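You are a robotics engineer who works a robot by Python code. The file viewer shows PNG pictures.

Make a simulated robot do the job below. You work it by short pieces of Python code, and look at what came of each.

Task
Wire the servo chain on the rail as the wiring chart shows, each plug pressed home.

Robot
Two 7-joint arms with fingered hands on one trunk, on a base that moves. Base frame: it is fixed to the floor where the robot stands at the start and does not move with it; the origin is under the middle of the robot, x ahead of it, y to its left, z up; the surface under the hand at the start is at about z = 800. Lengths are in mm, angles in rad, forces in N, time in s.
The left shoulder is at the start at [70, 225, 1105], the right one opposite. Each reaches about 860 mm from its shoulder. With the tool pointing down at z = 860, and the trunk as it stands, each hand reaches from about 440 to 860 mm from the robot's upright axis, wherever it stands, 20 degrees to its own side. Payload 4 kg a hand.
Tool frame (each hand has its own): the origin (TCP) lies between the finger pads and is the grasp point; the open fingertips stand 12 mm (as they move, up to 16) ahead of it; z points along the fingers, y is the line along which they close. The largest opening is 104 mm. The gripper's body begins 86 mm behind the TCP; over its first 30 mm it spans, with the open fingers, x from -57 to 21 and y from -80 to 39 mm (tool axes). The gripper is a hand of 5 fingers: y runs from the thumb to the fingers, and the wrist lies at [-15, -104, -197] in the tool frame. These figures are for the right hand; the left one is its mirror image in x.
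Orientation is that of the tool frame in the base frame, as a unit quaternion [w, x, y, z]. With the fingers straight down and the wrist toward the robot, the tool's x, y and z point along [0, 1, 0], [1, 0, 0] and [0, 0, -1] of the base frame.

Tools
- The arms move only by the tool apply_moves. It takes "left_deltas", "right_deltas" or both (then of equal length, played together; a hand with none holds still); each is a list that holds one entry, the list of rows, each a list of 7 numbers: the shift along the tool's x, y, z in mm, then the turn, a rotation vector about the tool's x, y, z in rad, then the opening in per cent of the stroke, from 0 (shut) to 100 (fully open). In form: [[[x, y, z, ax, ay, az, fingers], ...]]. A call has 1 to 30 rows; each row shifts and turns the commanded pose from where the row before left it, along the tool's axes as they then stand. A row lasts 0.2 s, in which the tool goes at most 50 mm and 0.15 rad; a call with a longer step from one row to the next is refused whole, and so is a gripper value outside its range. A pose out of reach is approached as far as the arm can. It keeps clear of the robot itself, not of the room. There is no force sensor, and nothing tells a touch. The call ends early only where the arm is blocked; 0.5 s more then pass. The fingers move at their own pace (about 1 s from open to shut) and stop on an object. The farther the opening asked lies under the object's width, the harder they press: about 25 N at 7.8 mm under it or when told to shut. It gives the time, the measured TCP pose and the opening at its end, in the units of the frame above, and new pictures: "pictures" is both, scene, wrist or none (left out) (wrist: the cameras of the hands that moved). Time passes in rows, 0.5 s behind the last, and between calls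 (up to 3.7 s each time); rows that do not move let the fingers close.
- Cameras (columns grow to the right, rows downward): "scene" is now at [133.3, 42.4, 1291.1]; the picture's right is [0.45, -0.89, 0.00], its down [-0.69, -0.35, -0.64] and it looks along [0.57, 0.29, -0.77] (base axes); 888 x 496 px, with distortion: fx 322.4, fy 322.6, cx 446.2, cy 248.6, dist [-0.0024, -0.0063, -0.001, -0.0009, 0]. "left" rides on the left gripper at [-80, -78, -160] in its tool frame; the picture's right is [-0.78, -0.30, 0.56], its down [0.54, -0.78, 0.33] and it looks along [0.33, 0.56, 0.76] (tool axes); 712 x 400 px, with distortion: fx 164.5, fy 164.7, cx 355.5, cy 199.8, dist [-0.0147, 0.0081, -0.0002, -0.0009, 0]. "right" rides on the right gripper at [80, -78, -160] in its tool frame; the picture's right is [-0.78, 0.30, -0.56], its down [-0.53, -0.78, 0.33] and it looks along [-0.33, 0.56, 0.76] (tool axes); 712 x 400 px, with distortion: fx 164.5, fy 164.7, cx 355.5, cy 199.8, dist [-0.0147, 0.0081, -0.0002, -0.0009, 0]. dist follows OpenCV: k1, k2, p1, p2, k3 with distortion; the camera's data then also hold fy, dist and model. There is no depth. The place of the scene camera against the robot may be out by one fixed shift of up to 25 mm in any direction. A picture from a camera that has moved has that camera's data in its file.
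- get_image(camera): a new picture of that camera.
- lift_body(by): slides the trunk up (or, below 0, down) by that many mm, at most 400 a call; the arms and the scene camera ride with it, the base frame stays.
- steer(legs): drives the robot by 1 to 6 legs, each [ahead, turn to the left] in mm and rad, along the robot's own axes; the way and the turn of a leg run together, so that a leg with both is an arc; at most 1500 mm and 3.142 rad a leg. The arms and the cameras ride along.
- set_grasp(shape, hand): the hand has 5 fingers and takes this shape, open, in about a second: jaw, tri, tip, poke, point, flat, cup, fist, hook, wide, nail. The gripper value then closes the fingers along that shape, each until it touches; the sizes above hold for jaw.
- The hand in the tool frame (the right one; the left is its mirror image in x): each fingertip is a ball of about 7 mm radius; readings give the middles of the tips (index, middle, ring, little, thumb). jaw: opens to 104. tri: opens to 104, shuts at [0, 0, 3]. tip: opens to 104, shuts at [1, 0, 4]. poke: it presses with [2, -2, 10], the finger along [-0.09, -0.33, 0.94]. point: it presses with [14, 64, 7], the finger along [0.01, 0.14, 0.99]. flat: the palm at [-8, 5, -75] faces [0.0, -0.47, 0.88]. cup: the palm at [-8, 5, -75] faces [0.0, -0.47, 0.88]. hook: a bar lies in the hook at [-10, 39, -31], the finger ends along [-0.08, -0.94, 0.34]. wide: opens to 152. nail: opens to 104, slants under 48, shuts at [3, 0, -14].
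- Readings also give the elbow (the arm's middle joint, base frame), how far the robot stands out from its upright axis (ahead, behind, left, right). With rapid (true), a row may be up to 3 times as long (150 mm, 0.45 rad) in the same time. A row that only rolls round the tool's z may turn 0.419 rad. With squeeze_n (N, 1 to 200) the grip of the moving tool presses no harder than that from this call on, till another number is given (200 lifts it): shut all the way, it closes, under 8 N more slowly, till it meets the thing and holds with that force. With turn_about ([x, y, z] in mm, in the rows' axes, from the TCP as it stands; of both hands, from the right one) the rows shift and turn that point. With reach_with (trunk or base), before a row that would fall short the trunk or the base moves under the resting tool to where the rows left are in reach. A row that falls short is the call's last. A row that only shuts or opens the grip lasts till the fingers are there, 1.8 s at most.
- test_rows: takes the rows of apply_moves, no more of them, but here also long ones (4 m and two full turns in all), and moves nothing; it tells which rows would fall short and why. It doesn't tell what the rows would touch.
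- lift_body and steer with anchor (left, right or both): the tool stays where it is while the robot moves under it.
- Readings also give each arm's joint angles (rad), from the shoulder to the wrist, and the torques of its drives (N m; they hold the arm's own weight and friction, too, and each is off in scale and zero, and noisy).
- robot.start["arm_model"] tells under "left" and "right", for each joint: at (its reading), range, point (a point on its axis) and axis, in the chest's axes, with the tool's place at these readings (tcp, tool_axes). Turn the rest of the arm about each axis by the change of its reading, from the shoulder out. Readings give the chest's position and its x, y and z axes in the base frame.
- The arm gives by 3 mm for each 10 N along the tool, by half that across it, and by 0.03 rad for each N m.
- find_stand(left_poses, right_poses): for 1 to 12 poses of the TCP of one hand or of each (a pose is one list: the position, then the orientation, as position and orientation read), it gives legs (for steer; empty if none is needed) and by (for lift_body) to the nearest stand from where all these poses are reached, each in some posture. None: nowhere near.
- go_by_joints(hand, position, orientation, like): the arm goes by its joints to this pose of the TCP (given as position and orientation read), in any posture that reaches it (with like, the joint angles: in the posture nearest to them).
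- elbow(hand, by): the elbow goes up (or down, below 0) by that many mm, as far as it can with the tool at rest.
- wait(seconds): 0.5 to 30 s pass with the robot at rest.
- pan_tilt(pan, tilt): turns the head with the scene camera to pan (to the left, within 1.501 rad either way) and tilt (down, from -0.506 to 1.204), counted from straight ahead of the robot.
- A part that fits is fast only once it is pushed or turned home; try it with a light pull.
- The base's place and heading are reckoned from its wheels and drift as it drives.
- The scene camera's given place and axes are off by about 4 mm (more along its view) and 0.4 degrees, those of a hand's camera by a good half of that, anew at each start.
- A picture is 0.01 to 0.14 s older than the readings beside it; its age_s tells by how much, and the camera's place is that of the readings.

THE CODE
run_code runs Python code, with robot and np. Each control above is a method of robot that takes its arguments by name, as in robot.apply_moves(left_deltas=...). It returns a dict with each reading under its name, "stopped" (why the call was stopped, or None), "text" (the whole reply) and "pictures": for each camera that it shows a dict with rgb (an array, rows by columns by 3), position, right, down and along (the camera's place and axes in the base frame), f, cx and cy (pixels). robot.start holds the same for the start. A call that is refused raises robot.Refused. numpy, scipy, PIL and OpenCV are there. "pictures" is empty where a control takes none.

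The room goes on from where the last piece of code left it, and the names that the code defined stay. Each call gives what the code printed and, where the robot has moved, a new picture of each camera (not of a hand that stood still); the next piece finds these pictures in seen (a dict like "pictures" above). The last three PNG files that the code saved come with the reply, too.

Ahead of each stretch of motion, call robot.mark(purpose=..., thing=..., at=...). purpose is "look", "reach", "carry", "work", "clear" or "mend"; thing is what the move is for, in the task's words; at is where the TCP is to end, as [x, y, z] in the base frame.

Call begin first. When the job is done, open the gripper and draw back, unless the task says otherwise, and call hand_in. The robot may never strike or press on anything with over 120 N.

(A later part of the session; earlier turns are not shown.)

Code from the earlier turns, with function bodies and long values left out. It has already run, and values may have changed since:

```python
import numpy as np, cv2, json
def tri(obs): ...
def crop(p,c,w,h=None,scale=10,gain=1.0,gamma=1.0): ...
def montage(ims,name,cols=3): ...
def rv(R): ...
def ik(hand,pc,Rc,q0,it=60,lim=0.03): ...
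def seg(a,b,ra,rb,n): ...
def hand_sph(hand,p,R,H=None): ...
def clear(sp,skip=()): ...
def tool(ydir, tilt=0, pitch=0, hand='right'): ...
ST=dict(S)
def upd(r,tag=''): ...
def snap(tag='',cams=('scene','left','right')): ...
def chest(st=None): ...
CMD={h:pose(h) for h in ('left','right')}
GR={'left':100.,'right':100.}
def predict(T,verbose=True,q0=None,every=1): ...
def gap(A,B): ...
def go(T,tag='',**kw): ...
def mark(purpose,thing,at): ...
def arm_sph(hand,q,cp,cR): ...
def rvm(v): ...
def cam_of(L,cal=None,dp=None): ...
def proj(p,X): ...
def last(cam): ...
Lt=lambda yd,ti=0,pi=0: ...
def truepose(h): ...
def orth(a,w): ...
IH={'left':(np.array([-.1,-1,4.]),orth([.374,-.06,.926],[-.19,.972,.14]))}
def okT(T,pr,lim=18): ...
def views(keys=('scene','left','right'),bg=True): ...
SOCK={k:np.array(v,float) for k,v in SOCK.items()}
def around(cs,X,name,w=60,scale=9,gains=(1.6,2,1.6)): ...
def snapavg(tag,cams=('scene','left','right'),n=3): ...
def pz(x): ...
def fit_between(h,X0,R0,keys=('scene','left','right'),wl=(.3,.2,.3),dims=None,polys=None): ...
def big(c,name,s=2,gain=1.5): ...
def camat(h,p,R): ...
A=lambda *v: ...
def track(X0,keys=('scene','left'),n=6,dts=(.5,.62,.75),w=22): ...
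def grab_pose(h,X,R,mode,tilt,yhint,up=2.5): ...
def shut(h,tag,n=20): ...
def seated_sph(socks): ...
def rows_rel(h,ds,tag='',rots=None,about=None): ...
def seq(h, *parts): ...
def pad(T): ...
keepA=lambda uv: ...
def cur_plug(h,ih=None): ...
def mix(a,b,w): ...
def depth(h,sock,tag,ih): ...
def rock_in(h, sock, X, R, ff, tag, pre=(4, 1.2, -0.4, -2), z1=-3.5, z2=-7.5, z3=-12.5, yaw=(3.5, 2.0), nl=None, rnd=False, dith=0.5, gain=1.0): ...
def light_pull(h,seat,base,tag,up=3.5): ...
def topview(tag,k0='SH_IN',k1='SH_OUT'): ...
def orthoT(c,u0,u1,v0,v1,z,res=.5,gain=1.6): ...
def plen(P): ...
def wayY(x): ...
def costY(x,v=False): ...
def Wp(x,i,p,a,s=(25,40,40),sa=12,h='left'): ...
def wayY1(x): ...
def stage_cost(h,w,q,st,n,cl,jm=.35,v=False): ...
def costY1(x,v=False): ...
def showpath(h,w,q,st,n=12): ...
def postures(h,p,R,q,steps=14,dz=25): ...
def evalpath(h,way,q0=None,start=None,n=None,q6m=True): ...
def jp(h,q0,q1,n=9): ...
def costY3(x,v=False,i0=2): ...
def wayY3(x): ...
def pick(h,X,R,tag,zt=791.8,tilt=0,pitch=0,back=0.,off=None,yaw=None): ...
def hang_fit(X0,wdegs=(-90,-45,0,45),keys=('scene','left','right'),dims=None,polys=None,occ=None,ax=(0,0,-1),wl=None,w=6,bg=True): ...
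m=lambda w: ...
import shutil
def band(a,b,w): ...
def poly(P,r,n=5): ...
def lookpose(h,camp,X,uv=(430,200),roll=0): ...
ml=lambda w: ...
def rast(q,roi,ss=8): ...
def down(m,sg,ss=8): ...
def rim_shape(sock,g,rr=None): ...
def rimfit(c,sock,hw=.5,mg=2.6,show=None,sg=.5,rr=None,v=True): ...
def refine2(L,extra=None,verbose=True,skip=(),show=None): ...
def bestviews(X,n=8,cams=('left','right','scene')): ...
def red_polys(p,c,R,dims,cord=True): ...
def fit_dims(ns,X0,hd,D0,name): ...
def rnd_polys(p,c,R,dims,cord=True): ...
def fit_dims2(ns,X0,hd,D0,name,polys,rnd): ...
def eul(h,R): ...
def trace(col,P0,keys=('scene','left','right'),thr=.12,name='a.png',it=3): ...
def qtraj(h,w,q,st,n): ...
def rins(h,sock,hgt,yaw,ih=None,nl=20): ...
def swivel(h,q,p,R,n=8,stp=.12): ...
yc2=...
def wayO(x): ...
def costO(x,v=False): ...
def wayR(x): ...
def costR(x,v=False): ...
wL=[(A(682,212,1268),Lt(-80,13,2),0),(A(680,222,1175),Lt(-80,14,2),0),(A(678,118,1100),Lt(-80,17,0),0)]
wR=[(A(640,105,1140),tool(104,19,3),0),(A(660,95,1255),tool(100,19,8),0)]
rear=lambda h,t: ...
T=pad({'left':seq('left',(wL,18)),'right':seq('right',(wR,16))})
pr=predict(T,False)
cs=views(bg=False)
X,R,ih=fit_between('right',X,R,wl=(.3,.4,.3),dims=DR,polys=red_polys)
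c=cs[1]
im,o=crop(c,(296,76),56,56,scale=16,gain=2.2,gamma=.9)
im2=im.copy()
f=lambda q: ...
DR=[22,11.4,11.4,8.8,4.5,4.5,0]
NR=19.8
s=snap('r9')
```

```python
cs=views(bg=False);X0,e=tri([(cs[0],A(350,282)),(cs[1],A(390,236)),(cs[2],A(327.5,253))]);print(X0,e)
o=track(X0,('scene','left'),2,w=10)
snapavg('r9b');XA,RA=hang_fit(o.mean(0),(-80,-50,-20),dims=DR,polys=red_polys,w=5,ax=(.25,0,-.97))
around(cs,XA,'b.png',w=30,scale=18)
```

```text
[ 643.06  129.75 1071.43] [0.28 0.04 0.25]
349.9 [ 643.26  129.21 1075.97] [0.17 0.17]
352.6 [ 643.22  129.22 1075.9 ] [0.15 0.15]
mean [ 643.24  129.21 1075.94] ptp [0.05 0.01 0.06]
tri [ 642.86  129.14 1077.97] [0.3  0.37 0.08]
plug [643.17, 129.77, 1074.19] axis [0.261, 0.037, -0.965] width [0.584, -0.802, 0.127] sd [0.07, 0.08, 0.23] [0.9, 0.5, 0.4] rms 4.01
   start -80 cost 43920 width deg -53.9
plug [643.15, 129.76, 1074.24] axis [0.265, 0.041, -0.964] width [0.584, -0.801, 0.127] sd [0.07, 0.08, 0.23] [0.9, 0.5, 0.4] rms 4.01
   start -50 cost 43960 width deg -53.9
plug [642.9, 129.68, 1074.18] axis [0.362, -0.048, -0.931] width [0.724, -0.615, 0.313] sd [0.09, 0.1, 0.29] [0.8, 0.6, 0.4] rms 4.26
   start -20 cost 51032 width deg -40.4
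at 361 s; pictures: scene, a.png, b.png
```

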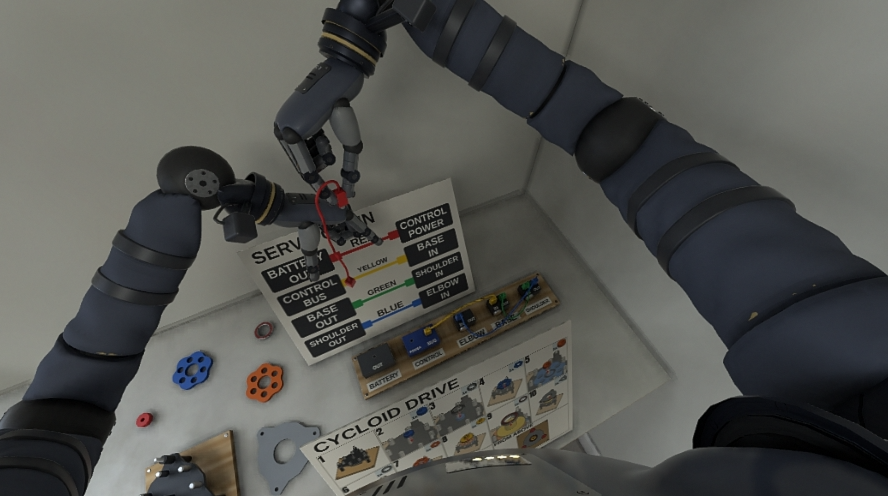

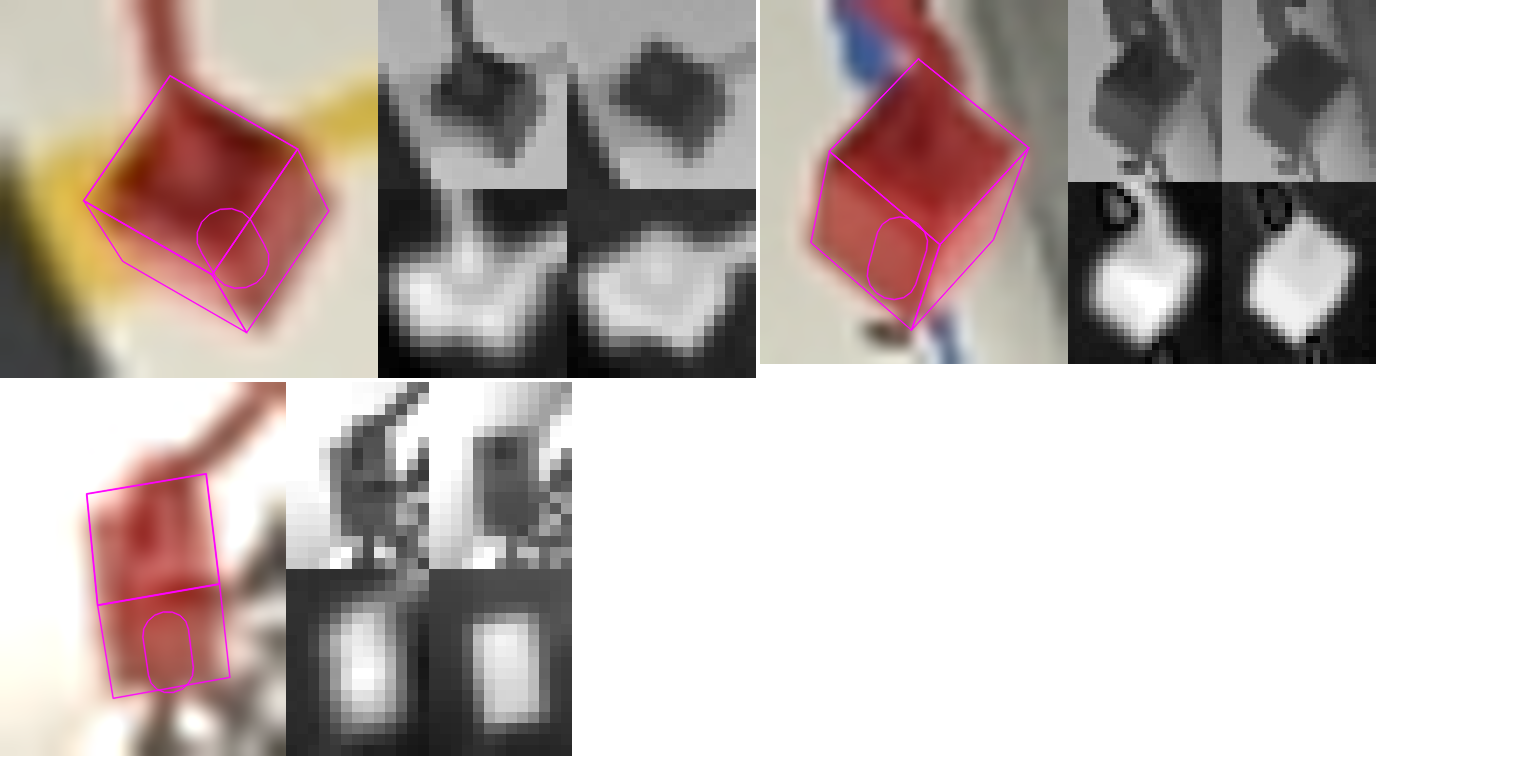

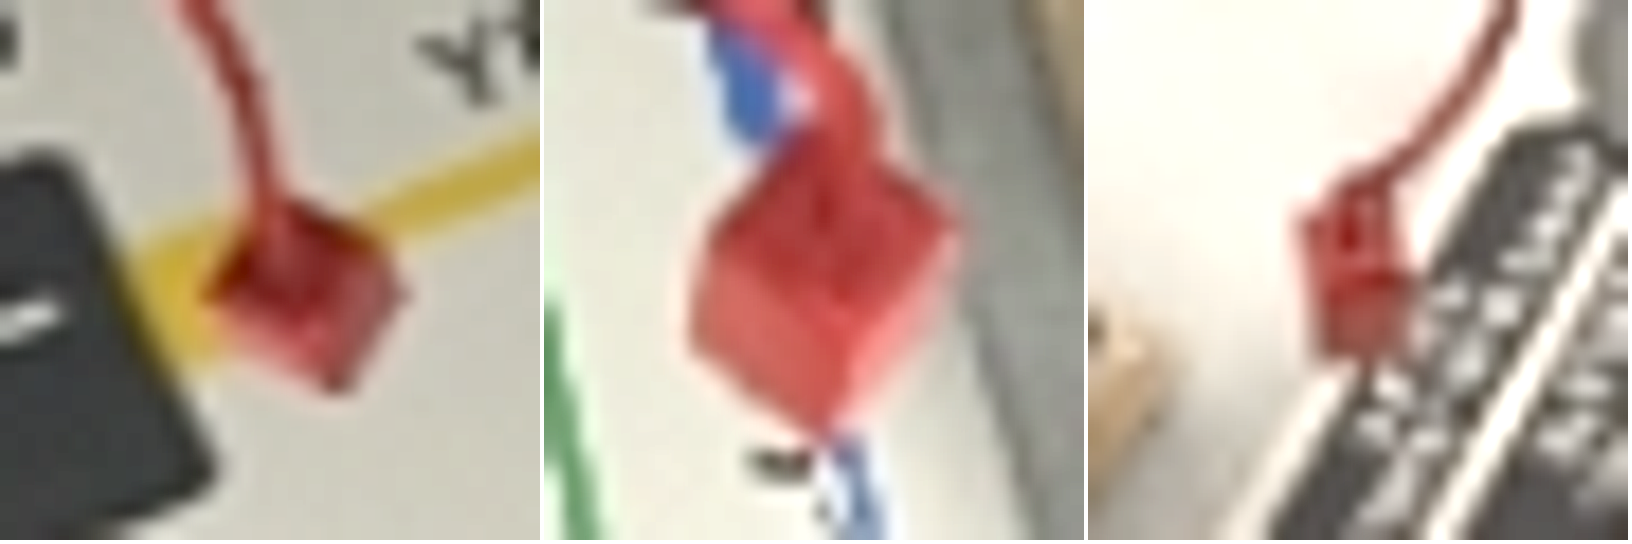

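```python
cs=views(bg=False)
def cordpts(c,c2,poly1,poly2):
    out=[];P2=np.concatenate([np.linspace(a,b,30) for a,b in zip(poly2[:-1],poly2[1:])])
    for uv in poly1:
        r=[tri([(c,uv),(c2,q)]) for q in P2];i=np.argmin([e.sum() if hasattr(e,'sum') else sum(e) for X,e in r]);out.append(r[i][0]);print(r[i][0].round(1),np.round(r[i][1],2))
    return np.array(out)
h2=lambda L:[(A(*p)+.5)/2-.5 for p in L]
cp_=cordpts(cs[1],cs[0],h2([(775,440),(752,415),(738,365),(715,305),(685,240),(650,170),(610,95)]),h2([(698,555),(688,535),(672,510),(660,480),(645,440),(635,410),(636,385),(650,365)]))
cordA=np.concatenate([seg(a,b,1.5,1.5,6) for a,b in zip(cp_[:-1],cp_[1:])]);rs=np.r_[hand_sph('right',*CMD['right']),arm_sph('right',ST['right_joint angles'],*chest())[6:]]
for ln in (21,25,28,31):
    pg,Rg=grab_pose('left',XA,RA,'w',ln,-54,3.3);hs=hand_sph('left',pg,Rg);g_=np.linalg.norm(hs[:,None,:3]-cordA[None,:,:3],axis=2).min(1)-hs[:,3]-1.5
    ih=((XA-pg)@Rg,Rg.T@RA)
    print(ln,pg.round(1),eul('left',Rg),'cord',g_[:14].round(),g_[-2:].round(),'right %.0f'%gap(hs,rs),[(yw,round(clear(hand_sph('left',*rins('left','BAT',-9,yw,ih)),('rail',))[0])) for yw in (-30,-45,-60,-90)])
```

```text
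[ 639.1  126.6 1113.6] [0. 0.]
[ 643.7  127.8 1147.6] [0.11 0.11]
[ 640.9  126.2 1180.8] [0.11 0.11]
[ 640.3  124.1 1206.5] [0.2 0.2]
[ 641.3  122.6 1226.2] [0.21 0.21]
[ 642.1  121.2 1240.9] [0.09 0.09]
[ 643.4  119.9 1252.6] [0.13 0.13]
21 [ 643.5  130.2 1080.3] [-54.   8.   7.] cord [101.  79.  57.  45.  24.   4. -13.  61.  45.  32.  27.  42.  39.  36.] [101.  94.] right 72 [(-30, 32), (-45, 28), (-60, 24), (-90, 26)]
25 [ 643.7  130.3 1080.2] [-54.  12.   7.] cord [105.  83.  61.  48.  27.   8.  -8.  66.  50.  37.  31.  44.  40.  36.] [97. 93.] right 74 [(-30, 33), (-45, 25), (-60, 20), (-90, 22)]
28 [ 643.8  130.4 1080.1] [-54.  15.   7.] cord [109.  87.  65.  50.  30.  10.  -5.  70.  54.  41.  35.  46.  41.  37.] [94. 93.] right 77 [(-30, 31), (-45, 23), (-60, 18), (-90, 19)]
31 [ 643.9  130.5 1080. ] [-54.  18.   7.] cord [113.  90.  68.  53.  33.  14.  -1.  73.  57.  44.  38.  48.  42.  38.] [93. 94.] right 79 [(-30, 29), (-45, 21), (-60, 16), (-90, 13)]
at 361 s; pictures: none, as the robot has not moved
```

```python
pg,Rg=grab_pose('left',XA,RA,'w',26,-54,3.3);off=truepose('left')[0]-CMD['left'][0];print(off);pg=pg-off
T=pad({'left':seq('left',([(pg+Rg[:,0]*16-Rg[:,2]*3,mix(CMD['left'],(pg,Rg),.8)[1],50),(pg,Rg,30)],9))})
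pr=predict(T,False);print([int(gap(sp,np.r_[XA,9][None])) for q,sp in pr['left']])
if okT(T,pr):
    mark('reach','free plug of the red lead',pg);go(T,'r10');upd(robot.wait(seconds=1.5));snapavg('r10')
    cs=views(bg=False);around(cs,XA,'b.png')
    XA,RA,ih=fit_between('left',XA,RA,dims=DR,polys=red_polys)
```

```text
[-0.14  0.88  1.23]
rows 9 {'left': (np.float64(7.7), np.float64(0.081))}
[17, 17, 16, 14, 11, 7, 2, 0, -1]
min clearance 63 chart
['every row is in reach']
left err [1.79 0.06 2.26] deg [ 0.18 -0.31  0.29]
t 365.9 chest [ 228.55  127.7  1382.3 ] head -14.3
left p [ 645.62  129.52 1081.2 ] open 37.3 elbow [ 468.92  511.79 1136.  ] q 0.20 0.70 -0.44 2.30 0.89 -1.22 0.21 arm 159 cyc hand 94 chart
plug [642.67, 128.93, 1074.59] axis [0.213, 0.059, -0.975] width [0.617, -0.782, 0.087] sd [0.17, 0.1, 0.29] [1.0, 0.5, 0.6] rms 4.15
plug in tool [-0.51, -1.52, 5.64] pinch mid [-0.3  -1.35  3.8 ] pinch in plug frame [-1.6, 0.12, -0.94] axis in tool [0.411, -0.046, 0.911] width in tool [0.042, 0.999, 0.032]
at 367 s; pictures: scene, left, b.png, a.png
```

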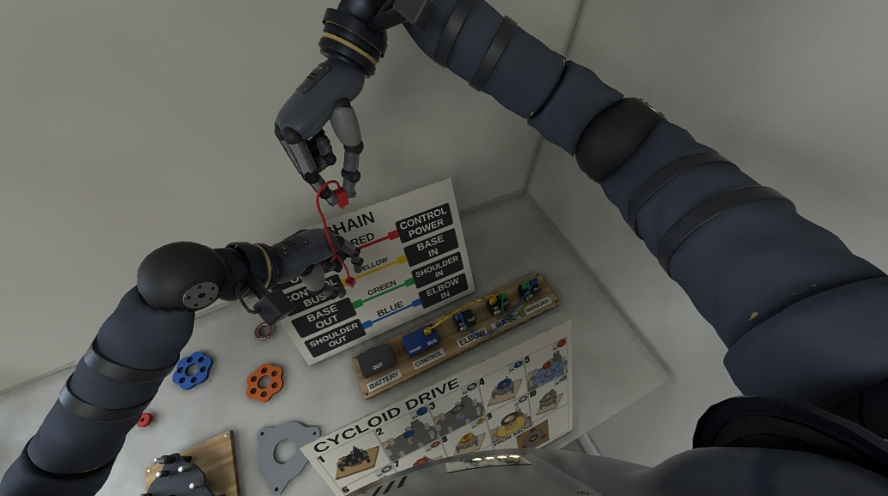

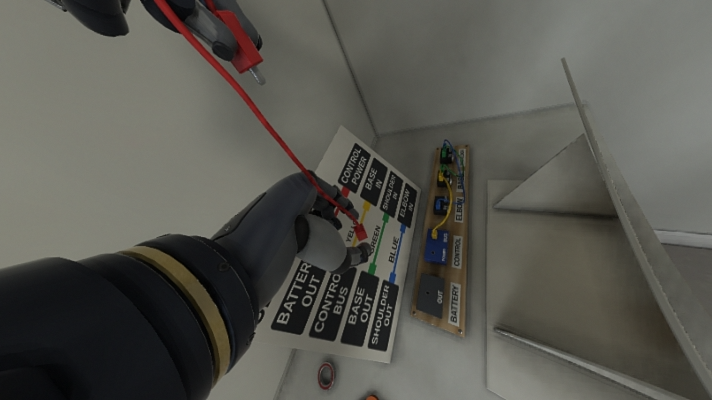

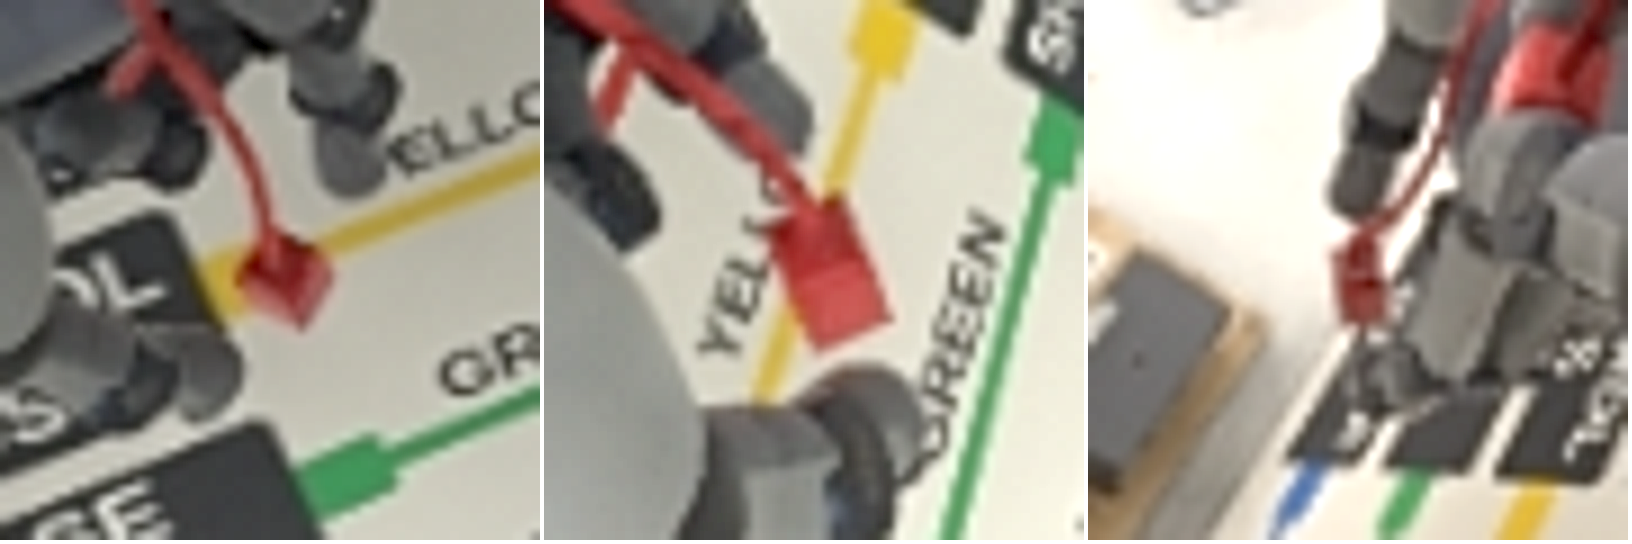

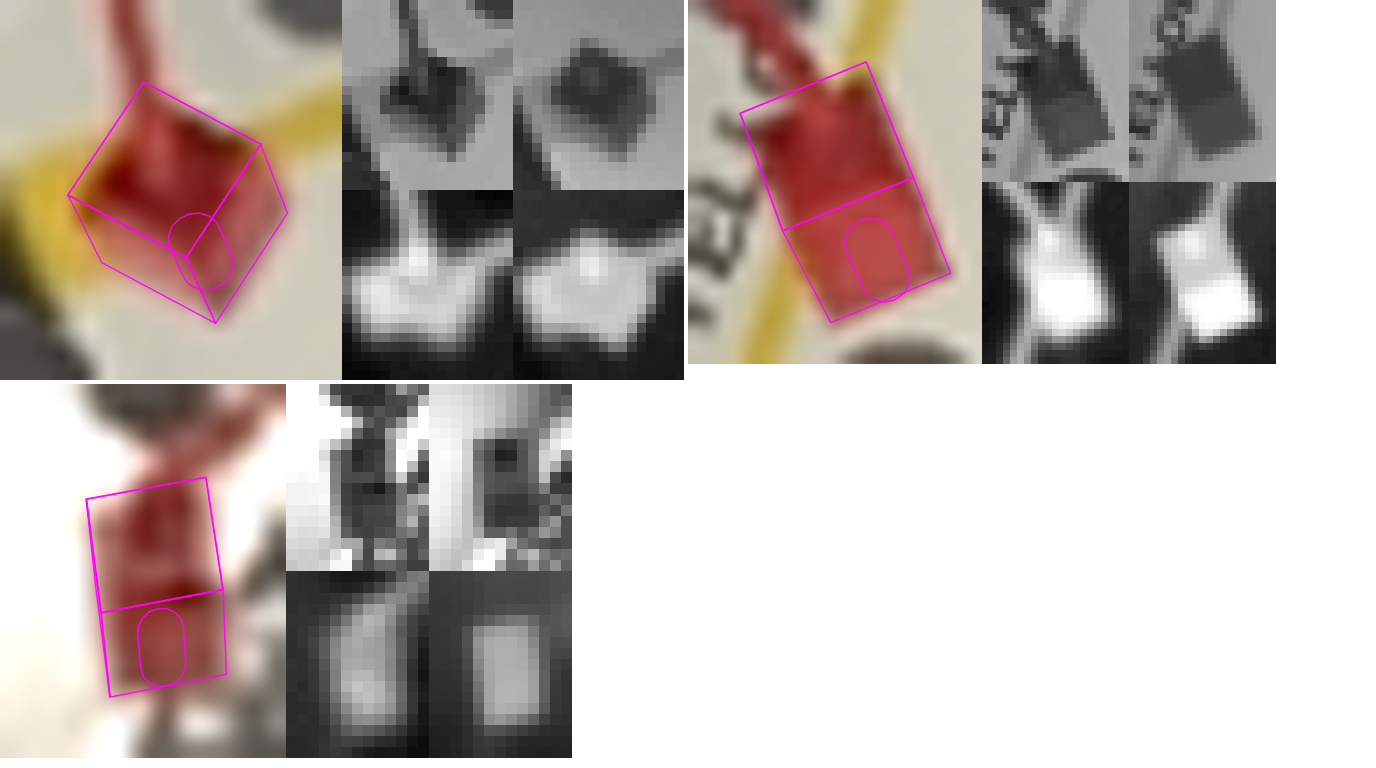

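```python
shut('left','r11');snapavg('r11')
cs=views(bg=False);around(cs,XA,'b.png',w=44,scale=13)
XA,RA,ih=fit_between('left',XA,RA,dims=DR,polys=red_polys);IH['left']=ih;shutil.copy('a.png','c.png')
X,R=cur_plug('right');X,R,ihr=fit_between('right',X,R,wl=(.3,.5,.2),dims=DR,polys=red_polys)
```

```text
shut 10.3 [[-1.5, 6.6, 3.7], [9.0, -2.6, -48.8], [24.9, -6.8, -56.6], [35.6, -8.1, -64.1], [-0.1, -14.4, 1.7]]
plug [640.07, 130.42, 1077.97] axis [0.184, -0.035, -0.982] width [0.559, -0.818, 0.134] sd [0.25, 0.16, 0.46] [1.6, 0.7, 1.1] rms 4.38
plug in tool [-2.46, -3.83, 2.29] pinch mid [-0.8 -3.9  2.7] pinch in plug frame [0.95, -0.12, -1.42] axis in tool [0.337, 0.012, 0.941] width in tool [-0.034, 0.999, -0.001]
plug [656.27, 91.75, 1248.85] axis [-0.011, 0.138, -0.99] width [-0.197, 0.971, 0.138] sd [0.08, 0.07, 0.04] [0.6, 0.3, 0.4] rms 6.53
plug in tool [-2.0, -2.19, 5.72] pinch mid [ 0.2  -2.2   3.35] pinch in plug frame [-2.97, 0.02, -1.27] axis in tool [-0.338, -0.0, 0.941] width in tool [0.024, 1.0, 0.009]
at 369 s; pictures: scene, left, b.png, c.png, a.png
```

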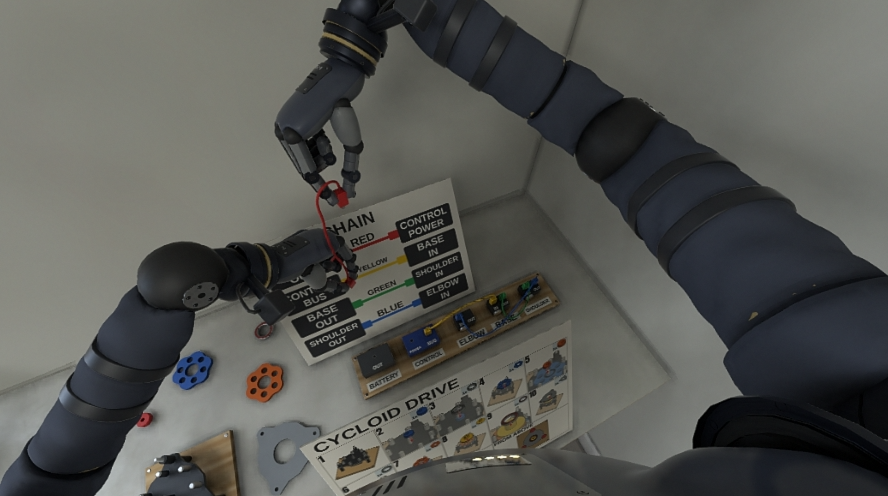

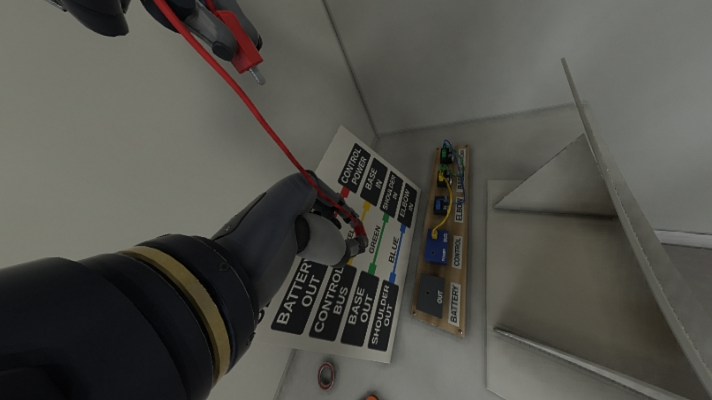

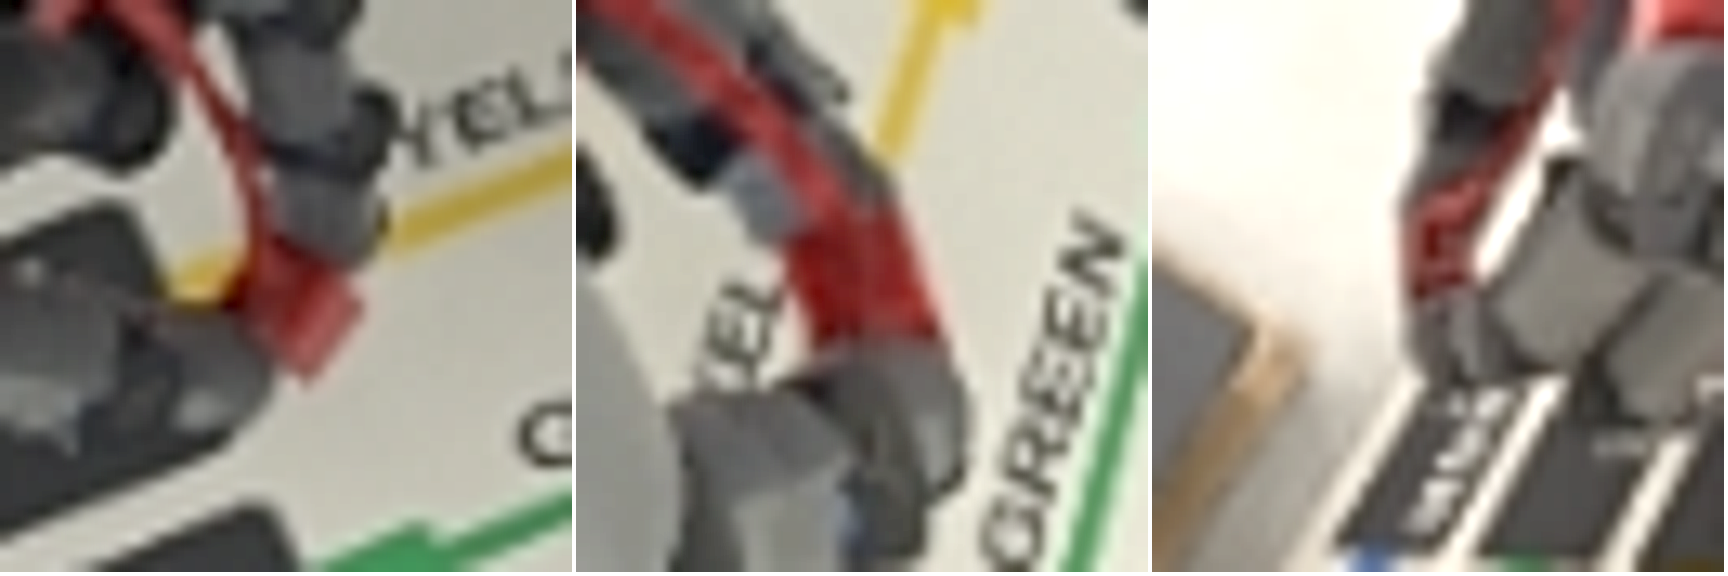

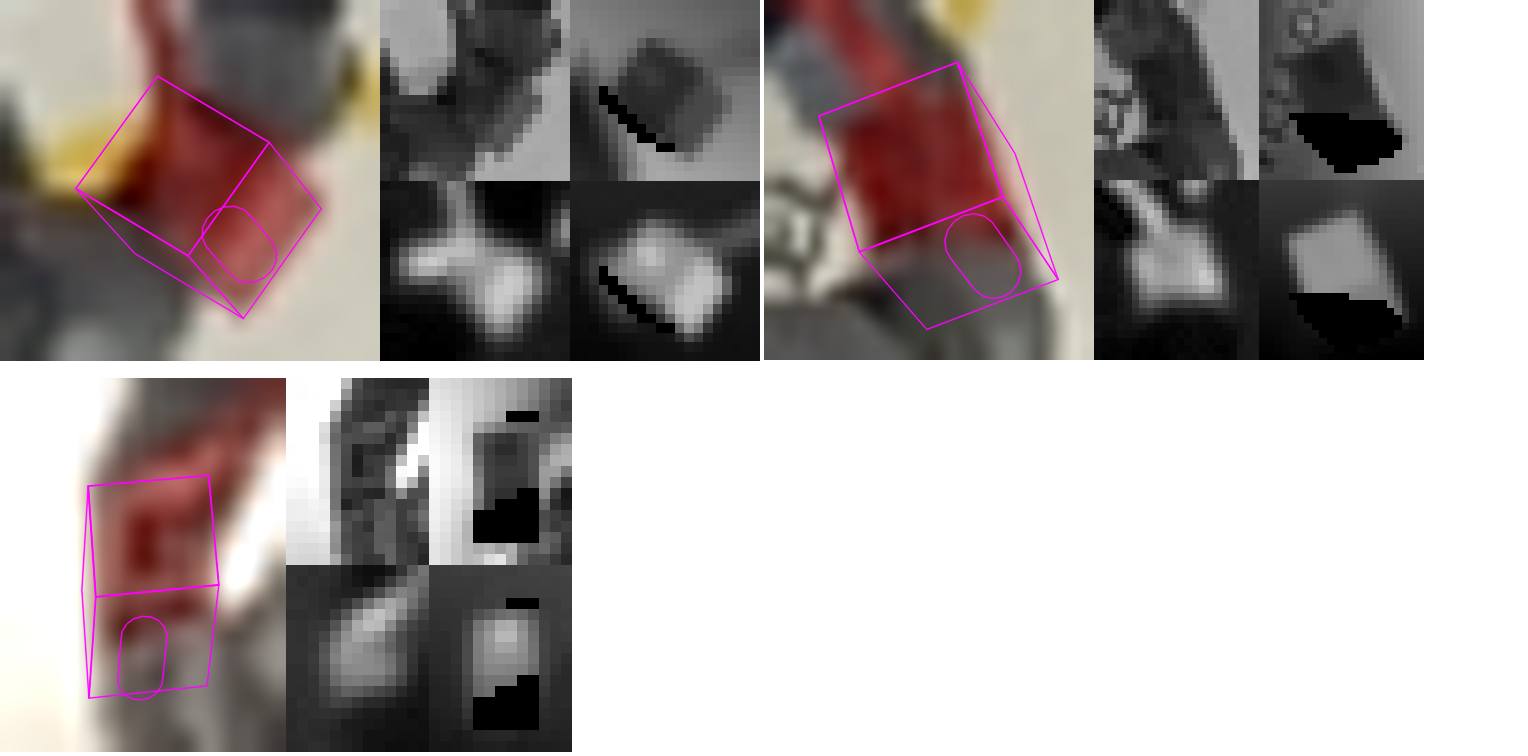

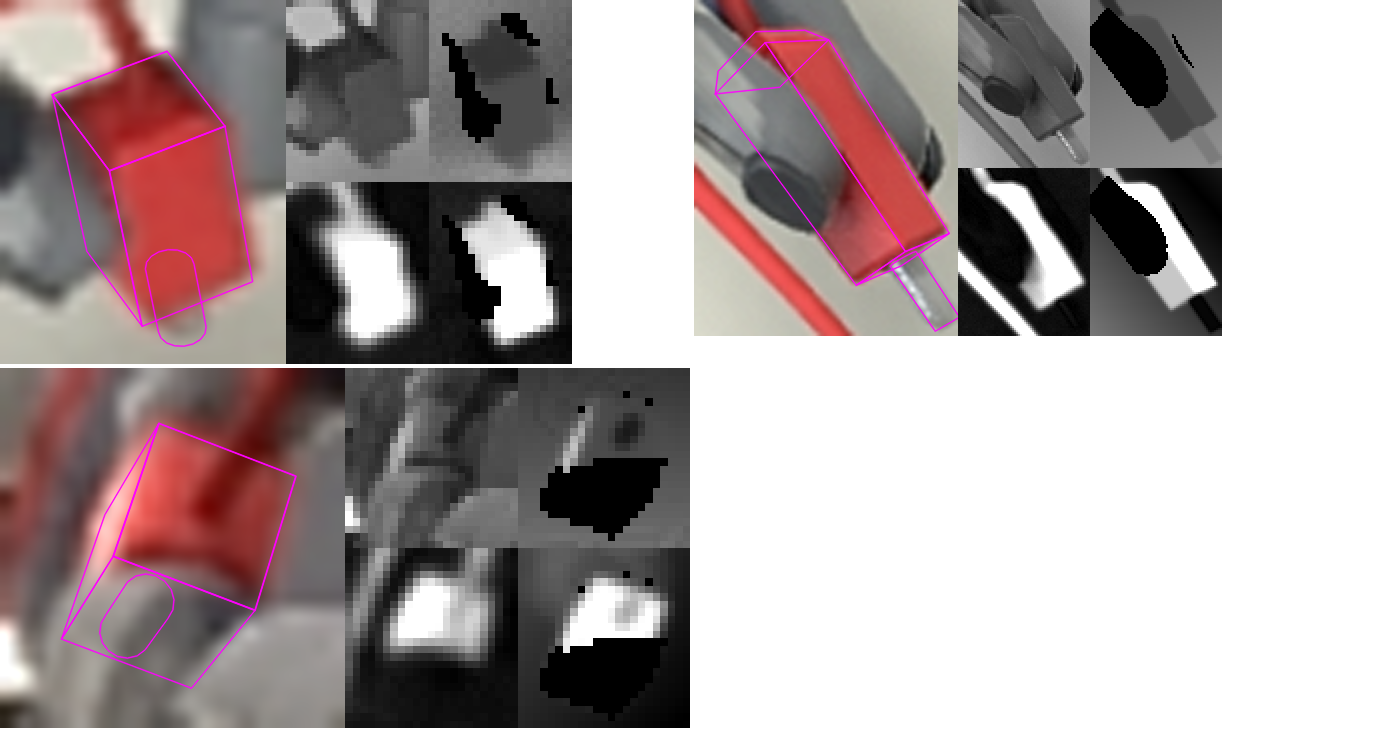

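```python
IH['right']=ihr;IH['left']=(A(-1.2,-3.8,4.5),orth([.38,0,.925],[0,1,0]))
YC_=trace('yellow',[(584,28.7,856),(574,31,899),(558,22,940),(548,-10,958),(552,-50,950),(565,-90,922),(580,-125,888),(584,-138.5,858)],name='a.png');yc=np.c_[YC_,np.full(len(YC_),2.)];print(YC_[::5].round())
for yaw in (92,100,108):
    p,R=rins('right','POWER',-8.8,yaw,nl=NR);e=evalpath('right',[(A(630,70,1100),tool(100,19,3),0),(p+[5,0,100],R,0),(p,R,0)],n=20,q6m=False)
    print(yaw,p,'yellow %.0f'%gap(hand_sph('right',p,R),np.r_[yc,seated_sph(['BUS'])[:3]]),e[:4])
```

```text
length 304
[[ 584.   29.  856.]
 [ 583.   28.  859.]
 [ 584.   29.  848.]
 [ 583.   30.  858.]
 [ 570.   20.  899.]
 [ 557.   -7.  941.]
 [ 566.  -49.  940.]
 [ 578.  -81.  919.]
 [ 579.  -91.  905.]
 [ 581. -106.  889.]
 [ 585. -128.  875.]
 [ 585. -138.  870.]]
92 [583.88  70.79 851.36] yellow 5 (np.float64(24.29984147704542), 'chart', np.float64(0.37028108690111394), array([ 0.72,  0.21, -1.34,  1.16,  1.55, -1.17, -1.05]))
100 [583.57  70.76 851.36] yellow 6 (np.float64(27.67715504394655), 'chart', np.float64(0.37026985899336107), array([ 0.75,  0.16, -1.36,  1.08,  1.57, -1.26, -1.17]))
108 [583.28  70.7  851.36] yellow 8 (np.float64(25.564118986238967), 'chart', np.float64(0.3702613608191907), array([ 0.78,  0.1 , -1.39,  1.  ,  1.59, -1.33, -1.29]))
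at 369 s; pictures: a.png
```

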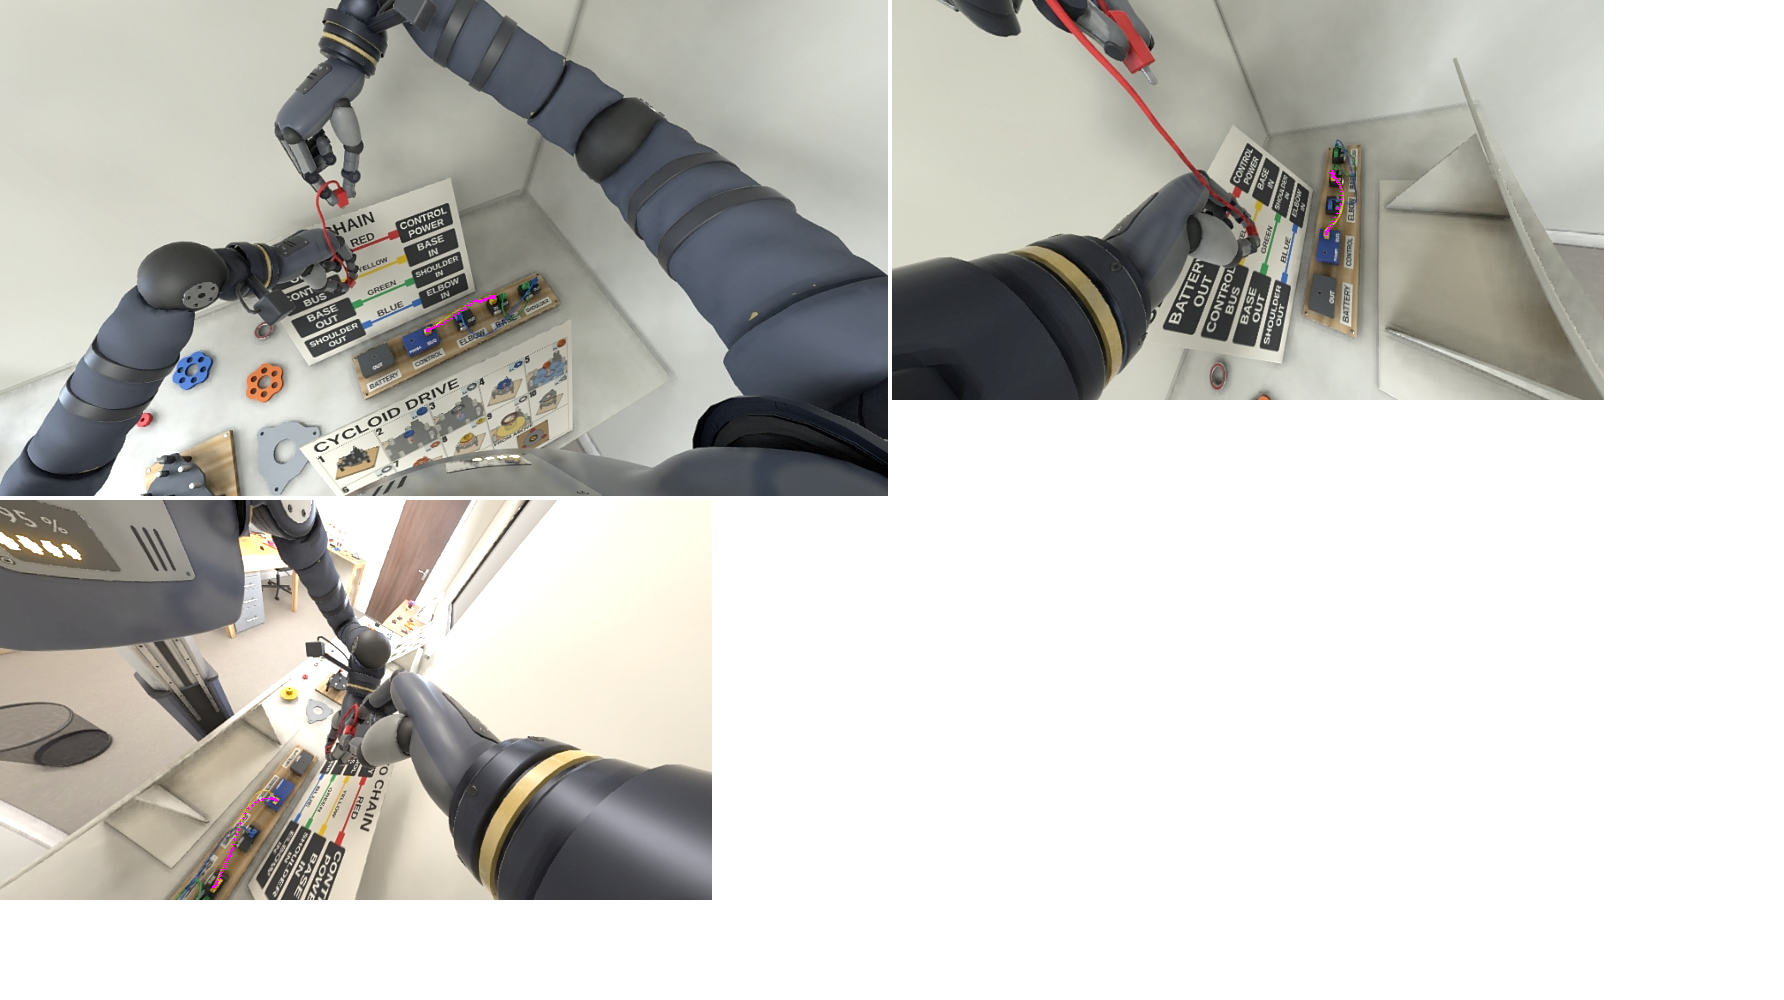

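```python
YAWP=100;pP,RP_=rins('right','POWER',12,YAWP,nl=NR);pP0,_=rins('right','POWER',-9,YAWP,nl=NR)
e=evalpath('right',[(A(630,70,1100),tool(100,19,3),0),(pP+[5,0,80],RP_,0),(pP,RP_,0)],n=20,q6m=False);osph=np.r_[e[4][-1],hand_sph('right',pP0,RP_),hand_sph('right',pP+[0,0,50],RP_)];qR=e[3]
pBt,RBt=rins('left','BAT',12,-60,nl=NR);eL=evalpath('left',[(A(610,190,980),RBt,0),(pBt,RBt,0)],n=12,q6m=False);print(pBt,eL[:4],gap(eL[4][-1],osph));qL=eL[3]
cp,cR=chest();out=[];X=SOCK['POWER']+[0,0,4];blk=np.r_[hand_sph('right',pP,RP_),hand_sph('right',pP0,RP_)];rng=np.random.default_rng(1)
def lookpose(h,camp,X,uv,roll,Rb):
    pm,Rm=truepose(h);c0=cam_of(last(h));a=Rm.T@(c0['position']-pm);B=Rm.T@c0['R']
    d=A((uv[0]-355.5)/164,(uv[1]-200)/164,1);d=B@d/np.linalg.norm(d);t=(X-camp)/np.linalg.norm(X-camp)
    v=Rb@d;ax=np.cross(v,t);R=rvm(t*np.radians(roll))@rvm(ax/np.linalg.norm(ax)*np.arccos(v@t))@Rb;return camp-R@a,R
for i in range(9000):
    camp=A(rng.uniform(465,530),rng.uniform(90,270),rng.uniform(890,1020));uv_=(rng.uniform(380,610),rng.uniform(70,330));p,R=lookpose('left',camp,X,uv_,rng.uniform(-40,40),RBt)
    hs=np.r_[np.r_[p+R@(IH['left'][0]+IH['left'][1][:,0]*14),7][None],hand_sph('left',p,R)]
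    if clear(hs)[0]<22 or gap(hs,osph)<20 or np.linalg.norm(p-pP)>150: continue
    if gap(seg(camp+(X-camp)*.25,X,1,1,25),hs[:-2])<18 or gap(seg(camp+(X-camp)*.2,X,0,0,60),blk)<4: continue
    q,ok=ik('left',(p-cp)@cR,cR.T@R,qL,lim=.01,it=25)
    if not ok or clear(arm_sph('left',q,cp,cR))[0]<24: continue
    d=X-camp;az=np.degrees(np.arctan2(d[0],-d[1]));el=np.degrees(np.arctan2(-d[2],np.hypot(*d[:2])));rot=np.linalg.norm(rv(R@RBt.T))
    out.append((np.linalg.norm(d)/100+1.2*rot-az/60+abs(el-30)/25,p,R,camp,uv_,az,el,rot,np.linalg.norm(d),q))
out.sort(key=lambda o:o[0]);print(len(out))
for o in out[:10]: print('%.2f'%o[0],o[1].round(),eul('left',o[2]),'cam',o[3].round(),np.round(o[4]),'az %.0f el %.0f rot %.2f d %.0f'%o[5:9],o[9])
```

```text
[588.24 151.72 879.61] (np.float64(30.018215833251375), 'chart', np.float64(0.23580203078151696), array([-0.04,  0.65, -0.56,  1.84,  1.07, -0.9 , -0.28])) 5.025835935360185
0
at 369 s; pictures: none, as the robot has not moved
```

```python
from collections import Counter
def search(h,sock,Rb,qb,osph,blk,box,uvx,hold,maxd,pref,n=9000,extra=None,gm=20,seed=1):
    X=SOCK[sock]+[0,0,3];rng=np.random.default_rng(seed);out=[];why=Counter();cp,cR=chest();sg=-1 if h=='left' else 1
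    pm,Rm=truepose(h);c0=cam_of(last(h));a=Rm.T@(c0['position']-pm);B=Rm.T@c0['R']
    for i in range(n):
        camp=A(*[rng.uniform(*b) for b in box]);uv=(rng.uniform(*uvx),rng.uniform(60,340));d=A((uv[0]-355.5)/164,(uv[1]-200)/164,1);d=B@d/np.linalg.norm(d);t=(X-camp)/np.linalg.norm(X-camp)
        v=Rb@d;ax=np.cross(v,t);R=rvm(t*np.radians(rng.uniform(-45,45)))@rvm(ax/np.linalg.norm(ax)*np.arccos(v@t))@Rb;p=camp-R@a;hs=hand_sph(h,p,R)
        if hold is not None: hs=np.r_[np.r_[p+R@(hold[0]+hold[1][:,0]*14),7][None],hs]
        if np.linalg.norm(p-pref)>maxd: why['far']+=1;continue
        if clear(hs)[0]<20: why[clear(hs)[1]]+=1;continue
        if gap(hs,osph)<gm: why['hand']+=1;continue
        if extra is not None and gap(hs,extra)<12: why['extra']+=1;continue
        if gap(seg(camp+(X-camp)*.25,X,1,1,25),hs[:-2])<14: why['self']+=1;continue
        if gap(seg(camp+(X-camp)*.2,X,0,0,60),blk)<2: why['blk']+=1;continue
        q,ok=ik(h,(p-cp)@cR,cR.T@R,qb,lim=.01,it=25)
        if not ok or clear(arm_sph(h,q,cp,cR))[0]<22: why['arm']+=1;continue
        d=X-camp;az=np.degrees(np.arctan2(d[0],sg*d[1]));el=np.degrees(np.arctan2(-d[2],np.hypot(*d[:2])));rot=np.linalg.norm(rv(R@Rb.T))
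        out.append((np.linalg.norm(d)/100+1.2*rot-az/60+abs(el-30)/25,p,R,camp,uv,az,el,rot,np.linalg.norm(d),q))
    out.sort(key=lambda o:o[0]);print(len(out),dict(why))
    for o in out[:8]: print('%.2f'%o[0],o[1].round(),eul(h,o[2]),'cam',o[3].round(),np.round(o[4]),'az %.0f el %.0f rot %.2f d %.0f'%o[5:9],o[9])
    return out
pM,_=rins('right','POWER',1,YAWP,nl=NR)
out=search('left','POWER',RBt,qL,osph,hand_sph('right',pM,RP_),[(460,560),(120,340),(880,1040)],(400,620),IH['left'],175,pP,n=14000)
```

```text
318 {'far': 6092, 'chart': 4329, 'hand': 1039, 'cyc': 546, 'rail': 566, 'gus': 301, 'table': 580, 'blk': 210, 'arm': 19}
3.11 [669. 180. 950.] [-70. -41.  45.] cam [477. 220. 940.] [544. 162.] az 35 el 29 rot 1.28 d 212 [-0.48  0.44 -0.32  1.84  0.25  0.32 -0.5 ]
3.12 [630. 186. 890.] [-55.  -1.  32.] cam [473. 261. 981.] [438. 187.] az 30 el 33 rot 0.71 d 265 [-0.18  0.89 -0.78  1.84  1.16  0.17 -0.62]
3.13 [678. 124. 975.] [-67. -31.  58.] cam [489. 178. 956.] [597. 284.] az 41 el 39 rot 1.31 d 187 [-0.27  0.53 -0.58  1.76  0.57  0.5  -0.56]
3.22 [638. 148. 924.] [-13.  41.  54.] cam [463. 230. 962.] [456. 291.] az 37 el 32 rot 1.16 d 237 [-0.45 -0.04  0.13  1.56  2.23 -0.87 -1.93]
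3.23 [666. 156. 982.] [-70. -34.  63.] cam [479. 208. 950.] [605. 265.] az 37 el 33 rot 1.38 d 208 [-0.27  0.66 -0.66  1.75  0.66  0.71 -0.56]
3.25 [662. 154. 980.] [-72. -35.  58.] cam [475. 211. 954.] [583. 249.] az 38 el 33 rot 1.34 d 214 [-0.32  0.64 -0.6   1.8   0.61  0.6  -0.58]
3.27 [672. 133. 983.] [-71. -33.  58.] cam [486. 195. 961.] [595. 272.] az 38 el 38 rot 1.31 d 202 [-0.26  0.63 -0.63  1.8   0.64  0.53 -0.59]
3.29 [631. 189. 892.] [-55.   9.  37.] cam [488. 293. 979.] [435. 200.] az 23 el 30 rot 0.71 d 282 [-0.4   0.52 -0.19  1.71  2.06 -0.56 -1.7 ]
at 369 s; pictures: none, as the robot has not moved
```

```python
for pv,ev in ((A(630,186,892),(-57,3,30)),(A(628,180,890),(-62,3,25)),(A(630,186,890),(-55,-1,32))):
    Rv=Lt(*ev);c=camat('left',pv,Rv);X=SOCK['POWER']+[0,0,3];d=X-c['position']
    e=evalpath('left',[(A(640,200,1010),Lt(-58,8,12),0),(pv,Rv,0)],n=16,q6m=False);e2=evalpath('left',[(pBt+[12,8,14],mix((pv,Rv),(pBt,RBt),.7)[1],0),(pBt,RBt,0)],e[3],(pv,Rv,0),n=10,q6m=False)
    print(c['position'].round(),proj(c,X).round(),'az %.0f el %.0f d %.0f'%(np.degrees(np.arctan2(d[0],-d[1])),np.degrees(np.arctan2(-d[2],np.hypot(*d[:2]))),np.linalg.norm(d)),'blk %.0f'%gap(seg(c['position']+d*.2,X,0,0,60),hand_sph('right',pM,RP_)),'gap %.0f'%gap(hand_sph('left',pv,Rv),osph),e[:4],e2[:4])
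pv,Rv=A(630,184,891),Lt(-59,3,28)
wL=[(A(640,205,1030),Lt(-58,10,10),0),(A(636,195,945),Lt(-59,6,19),0),(pv,Rv,0)]
wR=[(A(625,70,1130),tool(100,19,4),0),(A(592,68,990),tool(100,19.5,1),0),(pP+[-3,0,40],RP_,0),(pP,RP_,0)]
T=pad({'left':seq('left',(wL,18)),'right':seq('right',(wR,20))})
pr=predict(T,every=2);print(okT(T,pr))
print([int(np.linalg.norm(rear('left',a)-rear('right',b))) for a,b in zip(T['left'],T['right'])],[int(gap(sp,yc2)) for q,sp in pr['right']])
```

```text
[485. 273. 993.] [432. 189.] az 26 el 35 d 276 blk 1 gap 50 (np.float64(25.74065611869942), 'cyc', np.float64(0.21548228376169654), array([-0.34,  0.71, -0.42,  1.83,  1.85, -0.25, -1.42])) (np.float64(26.417190150849414), 'cyc', np.float64(0.59726558386477), array([ 0.02,  0.71, -0.65,  1.84,  1.1 , -0.83, -0.24]))
[ 496.  271. 1004.] [420. 186.] az 24 el 37 d 277 blk -0 gap 41 (np.float64(26.699325582496122), 'chart', np.float64(0.21570878048015274), array([-0.19,  0.83, -0.59,  1.84,  1.57, -0.24, -1.06])) (np.float64(28.015995602494947), 'chart', np.float64(0.6053619138099939), array([ 0.02,  0.71, -0.66,  1.84,  1.1 , -0.83, -0.23]))
[473. 262. 981.] [438. 186.] az 30 el 33 d 265 blk 3 gap 51 (np.float64(15.051728087762847), 'cyc', np.float64(0.2162749209767969), array([-0.2 ,  0.88, -0.75,  1.84,  1.1 ,  0.15, -0.58])) (np.float64(20.61722222778399), 'cyc', np.float64(0.5772929560402267), array([-0.04,  0.64, -0.55,  1.84,  1.07, -0.9 , -0.29]))
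rows 20 {'left': (np.float64(18.7), np.float64(0.046)), 'right': (np.float64(23.4), np.float64(0.012))}
l 0 [ 644.  135. 1078.] ok elb [ 467.  518. 1138.] arm 163 cyc hand 94 chart 0.19 0.72 -0.42 2.30 0.91 -1.20 0.19
l 2 [ 643.  159. 1070.] ok elb [ 451.  543. 1152.] arm 176 cyc hand 91 chart 0.10 0.80 -0.36 2.30 0.98 -1.12 0.12
l 4 [ 642.  190. 1054.] ok elb [ 428.  573. 1173.] arm 186 cyc hand 85 chart -0.03 0.90 -0.28 2.28 1.07 -0.99 -0.00
l 6 [ 640.  205. 1034.] ok elb [ 413.  584. 1182.] arm 183 cyc hand 77 chart -0.11 0.94 -0.26 2.24 1.11 -0.89 -0.12
l 8 [ 639.  204. 1008.] ok elb [ 397.  583. 1176.] arm 163 cyc hand 67 chart -0.18 0.91 -0.27 2.20 1.09 -0.78 -0.22
l 10 [638. 200. 976.] ok elb [ 382.  577. 1166.] arm 140 cyc hand 55 chart -0.24 0.87 -0.31 2.12 1.09 -0.65 -0.35
l 12 [636. 195. 944.] ok elb [ 372.  570. 1158.] arm 121 cyc hand 39 cyc -0.26 0.83 -0.37 2.03 1.14 -0.51 -0.51
l 14 [633. 189. 913.] ok elb [ 370.  568. 1156.] arm 109 cyc hand 31 cyc -0.26 0.83 -0.47 1.93 1.35 -0.30 -0.79
l 16 [631. 185. 895.] ok elb [ 363.  560. 1147.] arm 106 cyc hand 28 chart -0.27 0.79 -0.50 1.85 1.67 -0.24 -1.18
l 18 [630. 184. 891.] ok elb [ 356.  555. 1141.] arm 105 cyc hand 27 chart -0.29 0.76 -0.47 1.84 1.72 -0.26 -1.26
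l 19 [630. 184. 891.] ok elb [ 356.  555. 1141.] arm 105 cyc hand 27 chart -0.29 0.76 -0.47 1.84 1.72 -0.26 -1.26
r 0 [ 658.   93. 1250.] ok elb [ 542. -217. 1302.] arm 90 bwall hand 86 bwall 1.29 0.15 -1.03 1.36 1.97 -1.65 -0.65
r 2 [ 650.   86. 1222.] ok elb [ 534. -227. 1287.] arm 98 bwall hand 95 bwall 1.24 0.18 -1.06 1.41 1.94 -1.63 -0.66
r 4 [ 638.   75. 1179.] ok elb [ 519. -241. 1264.] arm 111 bwall hand 108 bwall 1.17 0.24 -1.09 1.48 1.89 -1.59 -0.69
r 6 [ 626.   70. 1134.] ok elb [ 506. -248. 1243.] arm 124 bwall hand 120 bwall 1.10 0.27 -1.14 1.52 1.83 -1.55 -0.72
r 8 [ 615.   69. 1089.] ok elb [ 493. -251. 1224.] arm 129 rwall hand 121 chart 1.03 0.29 -1.18 1.53 1.77 -1.50 -0.76
r 10 [ 603.   68. 1044.] ok elb [ 480. -251. 1205.] arm 120 cyc hand 108 chart 0.97 0.30 -1.23 1.52 1.71 -1.45 -0.80
r 12 [594.  68. 999.] ok elb [ 469. -247. 1189.] arm 99 cyc hand 93 chart 0.91 0.30 -1.27 1.49 1.66 -1.40 -0.85
r 14 [585.  69. 953.] ok elb [ 460. -239. 1172.] arm 76 cyc hand 78 chart 0.85 0.28 -1.31 1.42 1.61 -1.35 -0.92
r 16 [581.  71. 907.] ok elb [ 453. -226. 1158.] arm 54 cyc hand 58 chart 0.79 0.25 -1.34 1.31 1.58 -1.30 -1.01
r 18 [583.  71. 878.] ok elb [ 451. -213. 1150.] arm 41 cyc hand 42 chart 0.77 0.21 -1.35 1.20 1.57 -1.28 -1.09
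r 19 [584.  71. 872.] ok elb [ 451. -210. 1149.] arm 38 cyc hand 38 chart 0.76 0.20 -1.35 1.18 1.57 -1.28 -1.10
hand-hand [76, 77, 80, 86, 93, 96, 96, 92, 86, 80, 75, 70, 65, 59, 54, 48, 47, 47, 47, 48]
min clearance 27 chart
['every row is in reach']
True
[177, 173, 170, 169, 171, 172, 170, 165, 161, 157, 154, 150, 146, 142, 137, 131, 126, 124, 124, 125] [298, 286, 268, 245, 222, 200, 178, 156, 135, 114, 95, 77, 60, 43, 30, 22, 16, 12, 12, 12]
at 369 s; pictures: scene
```

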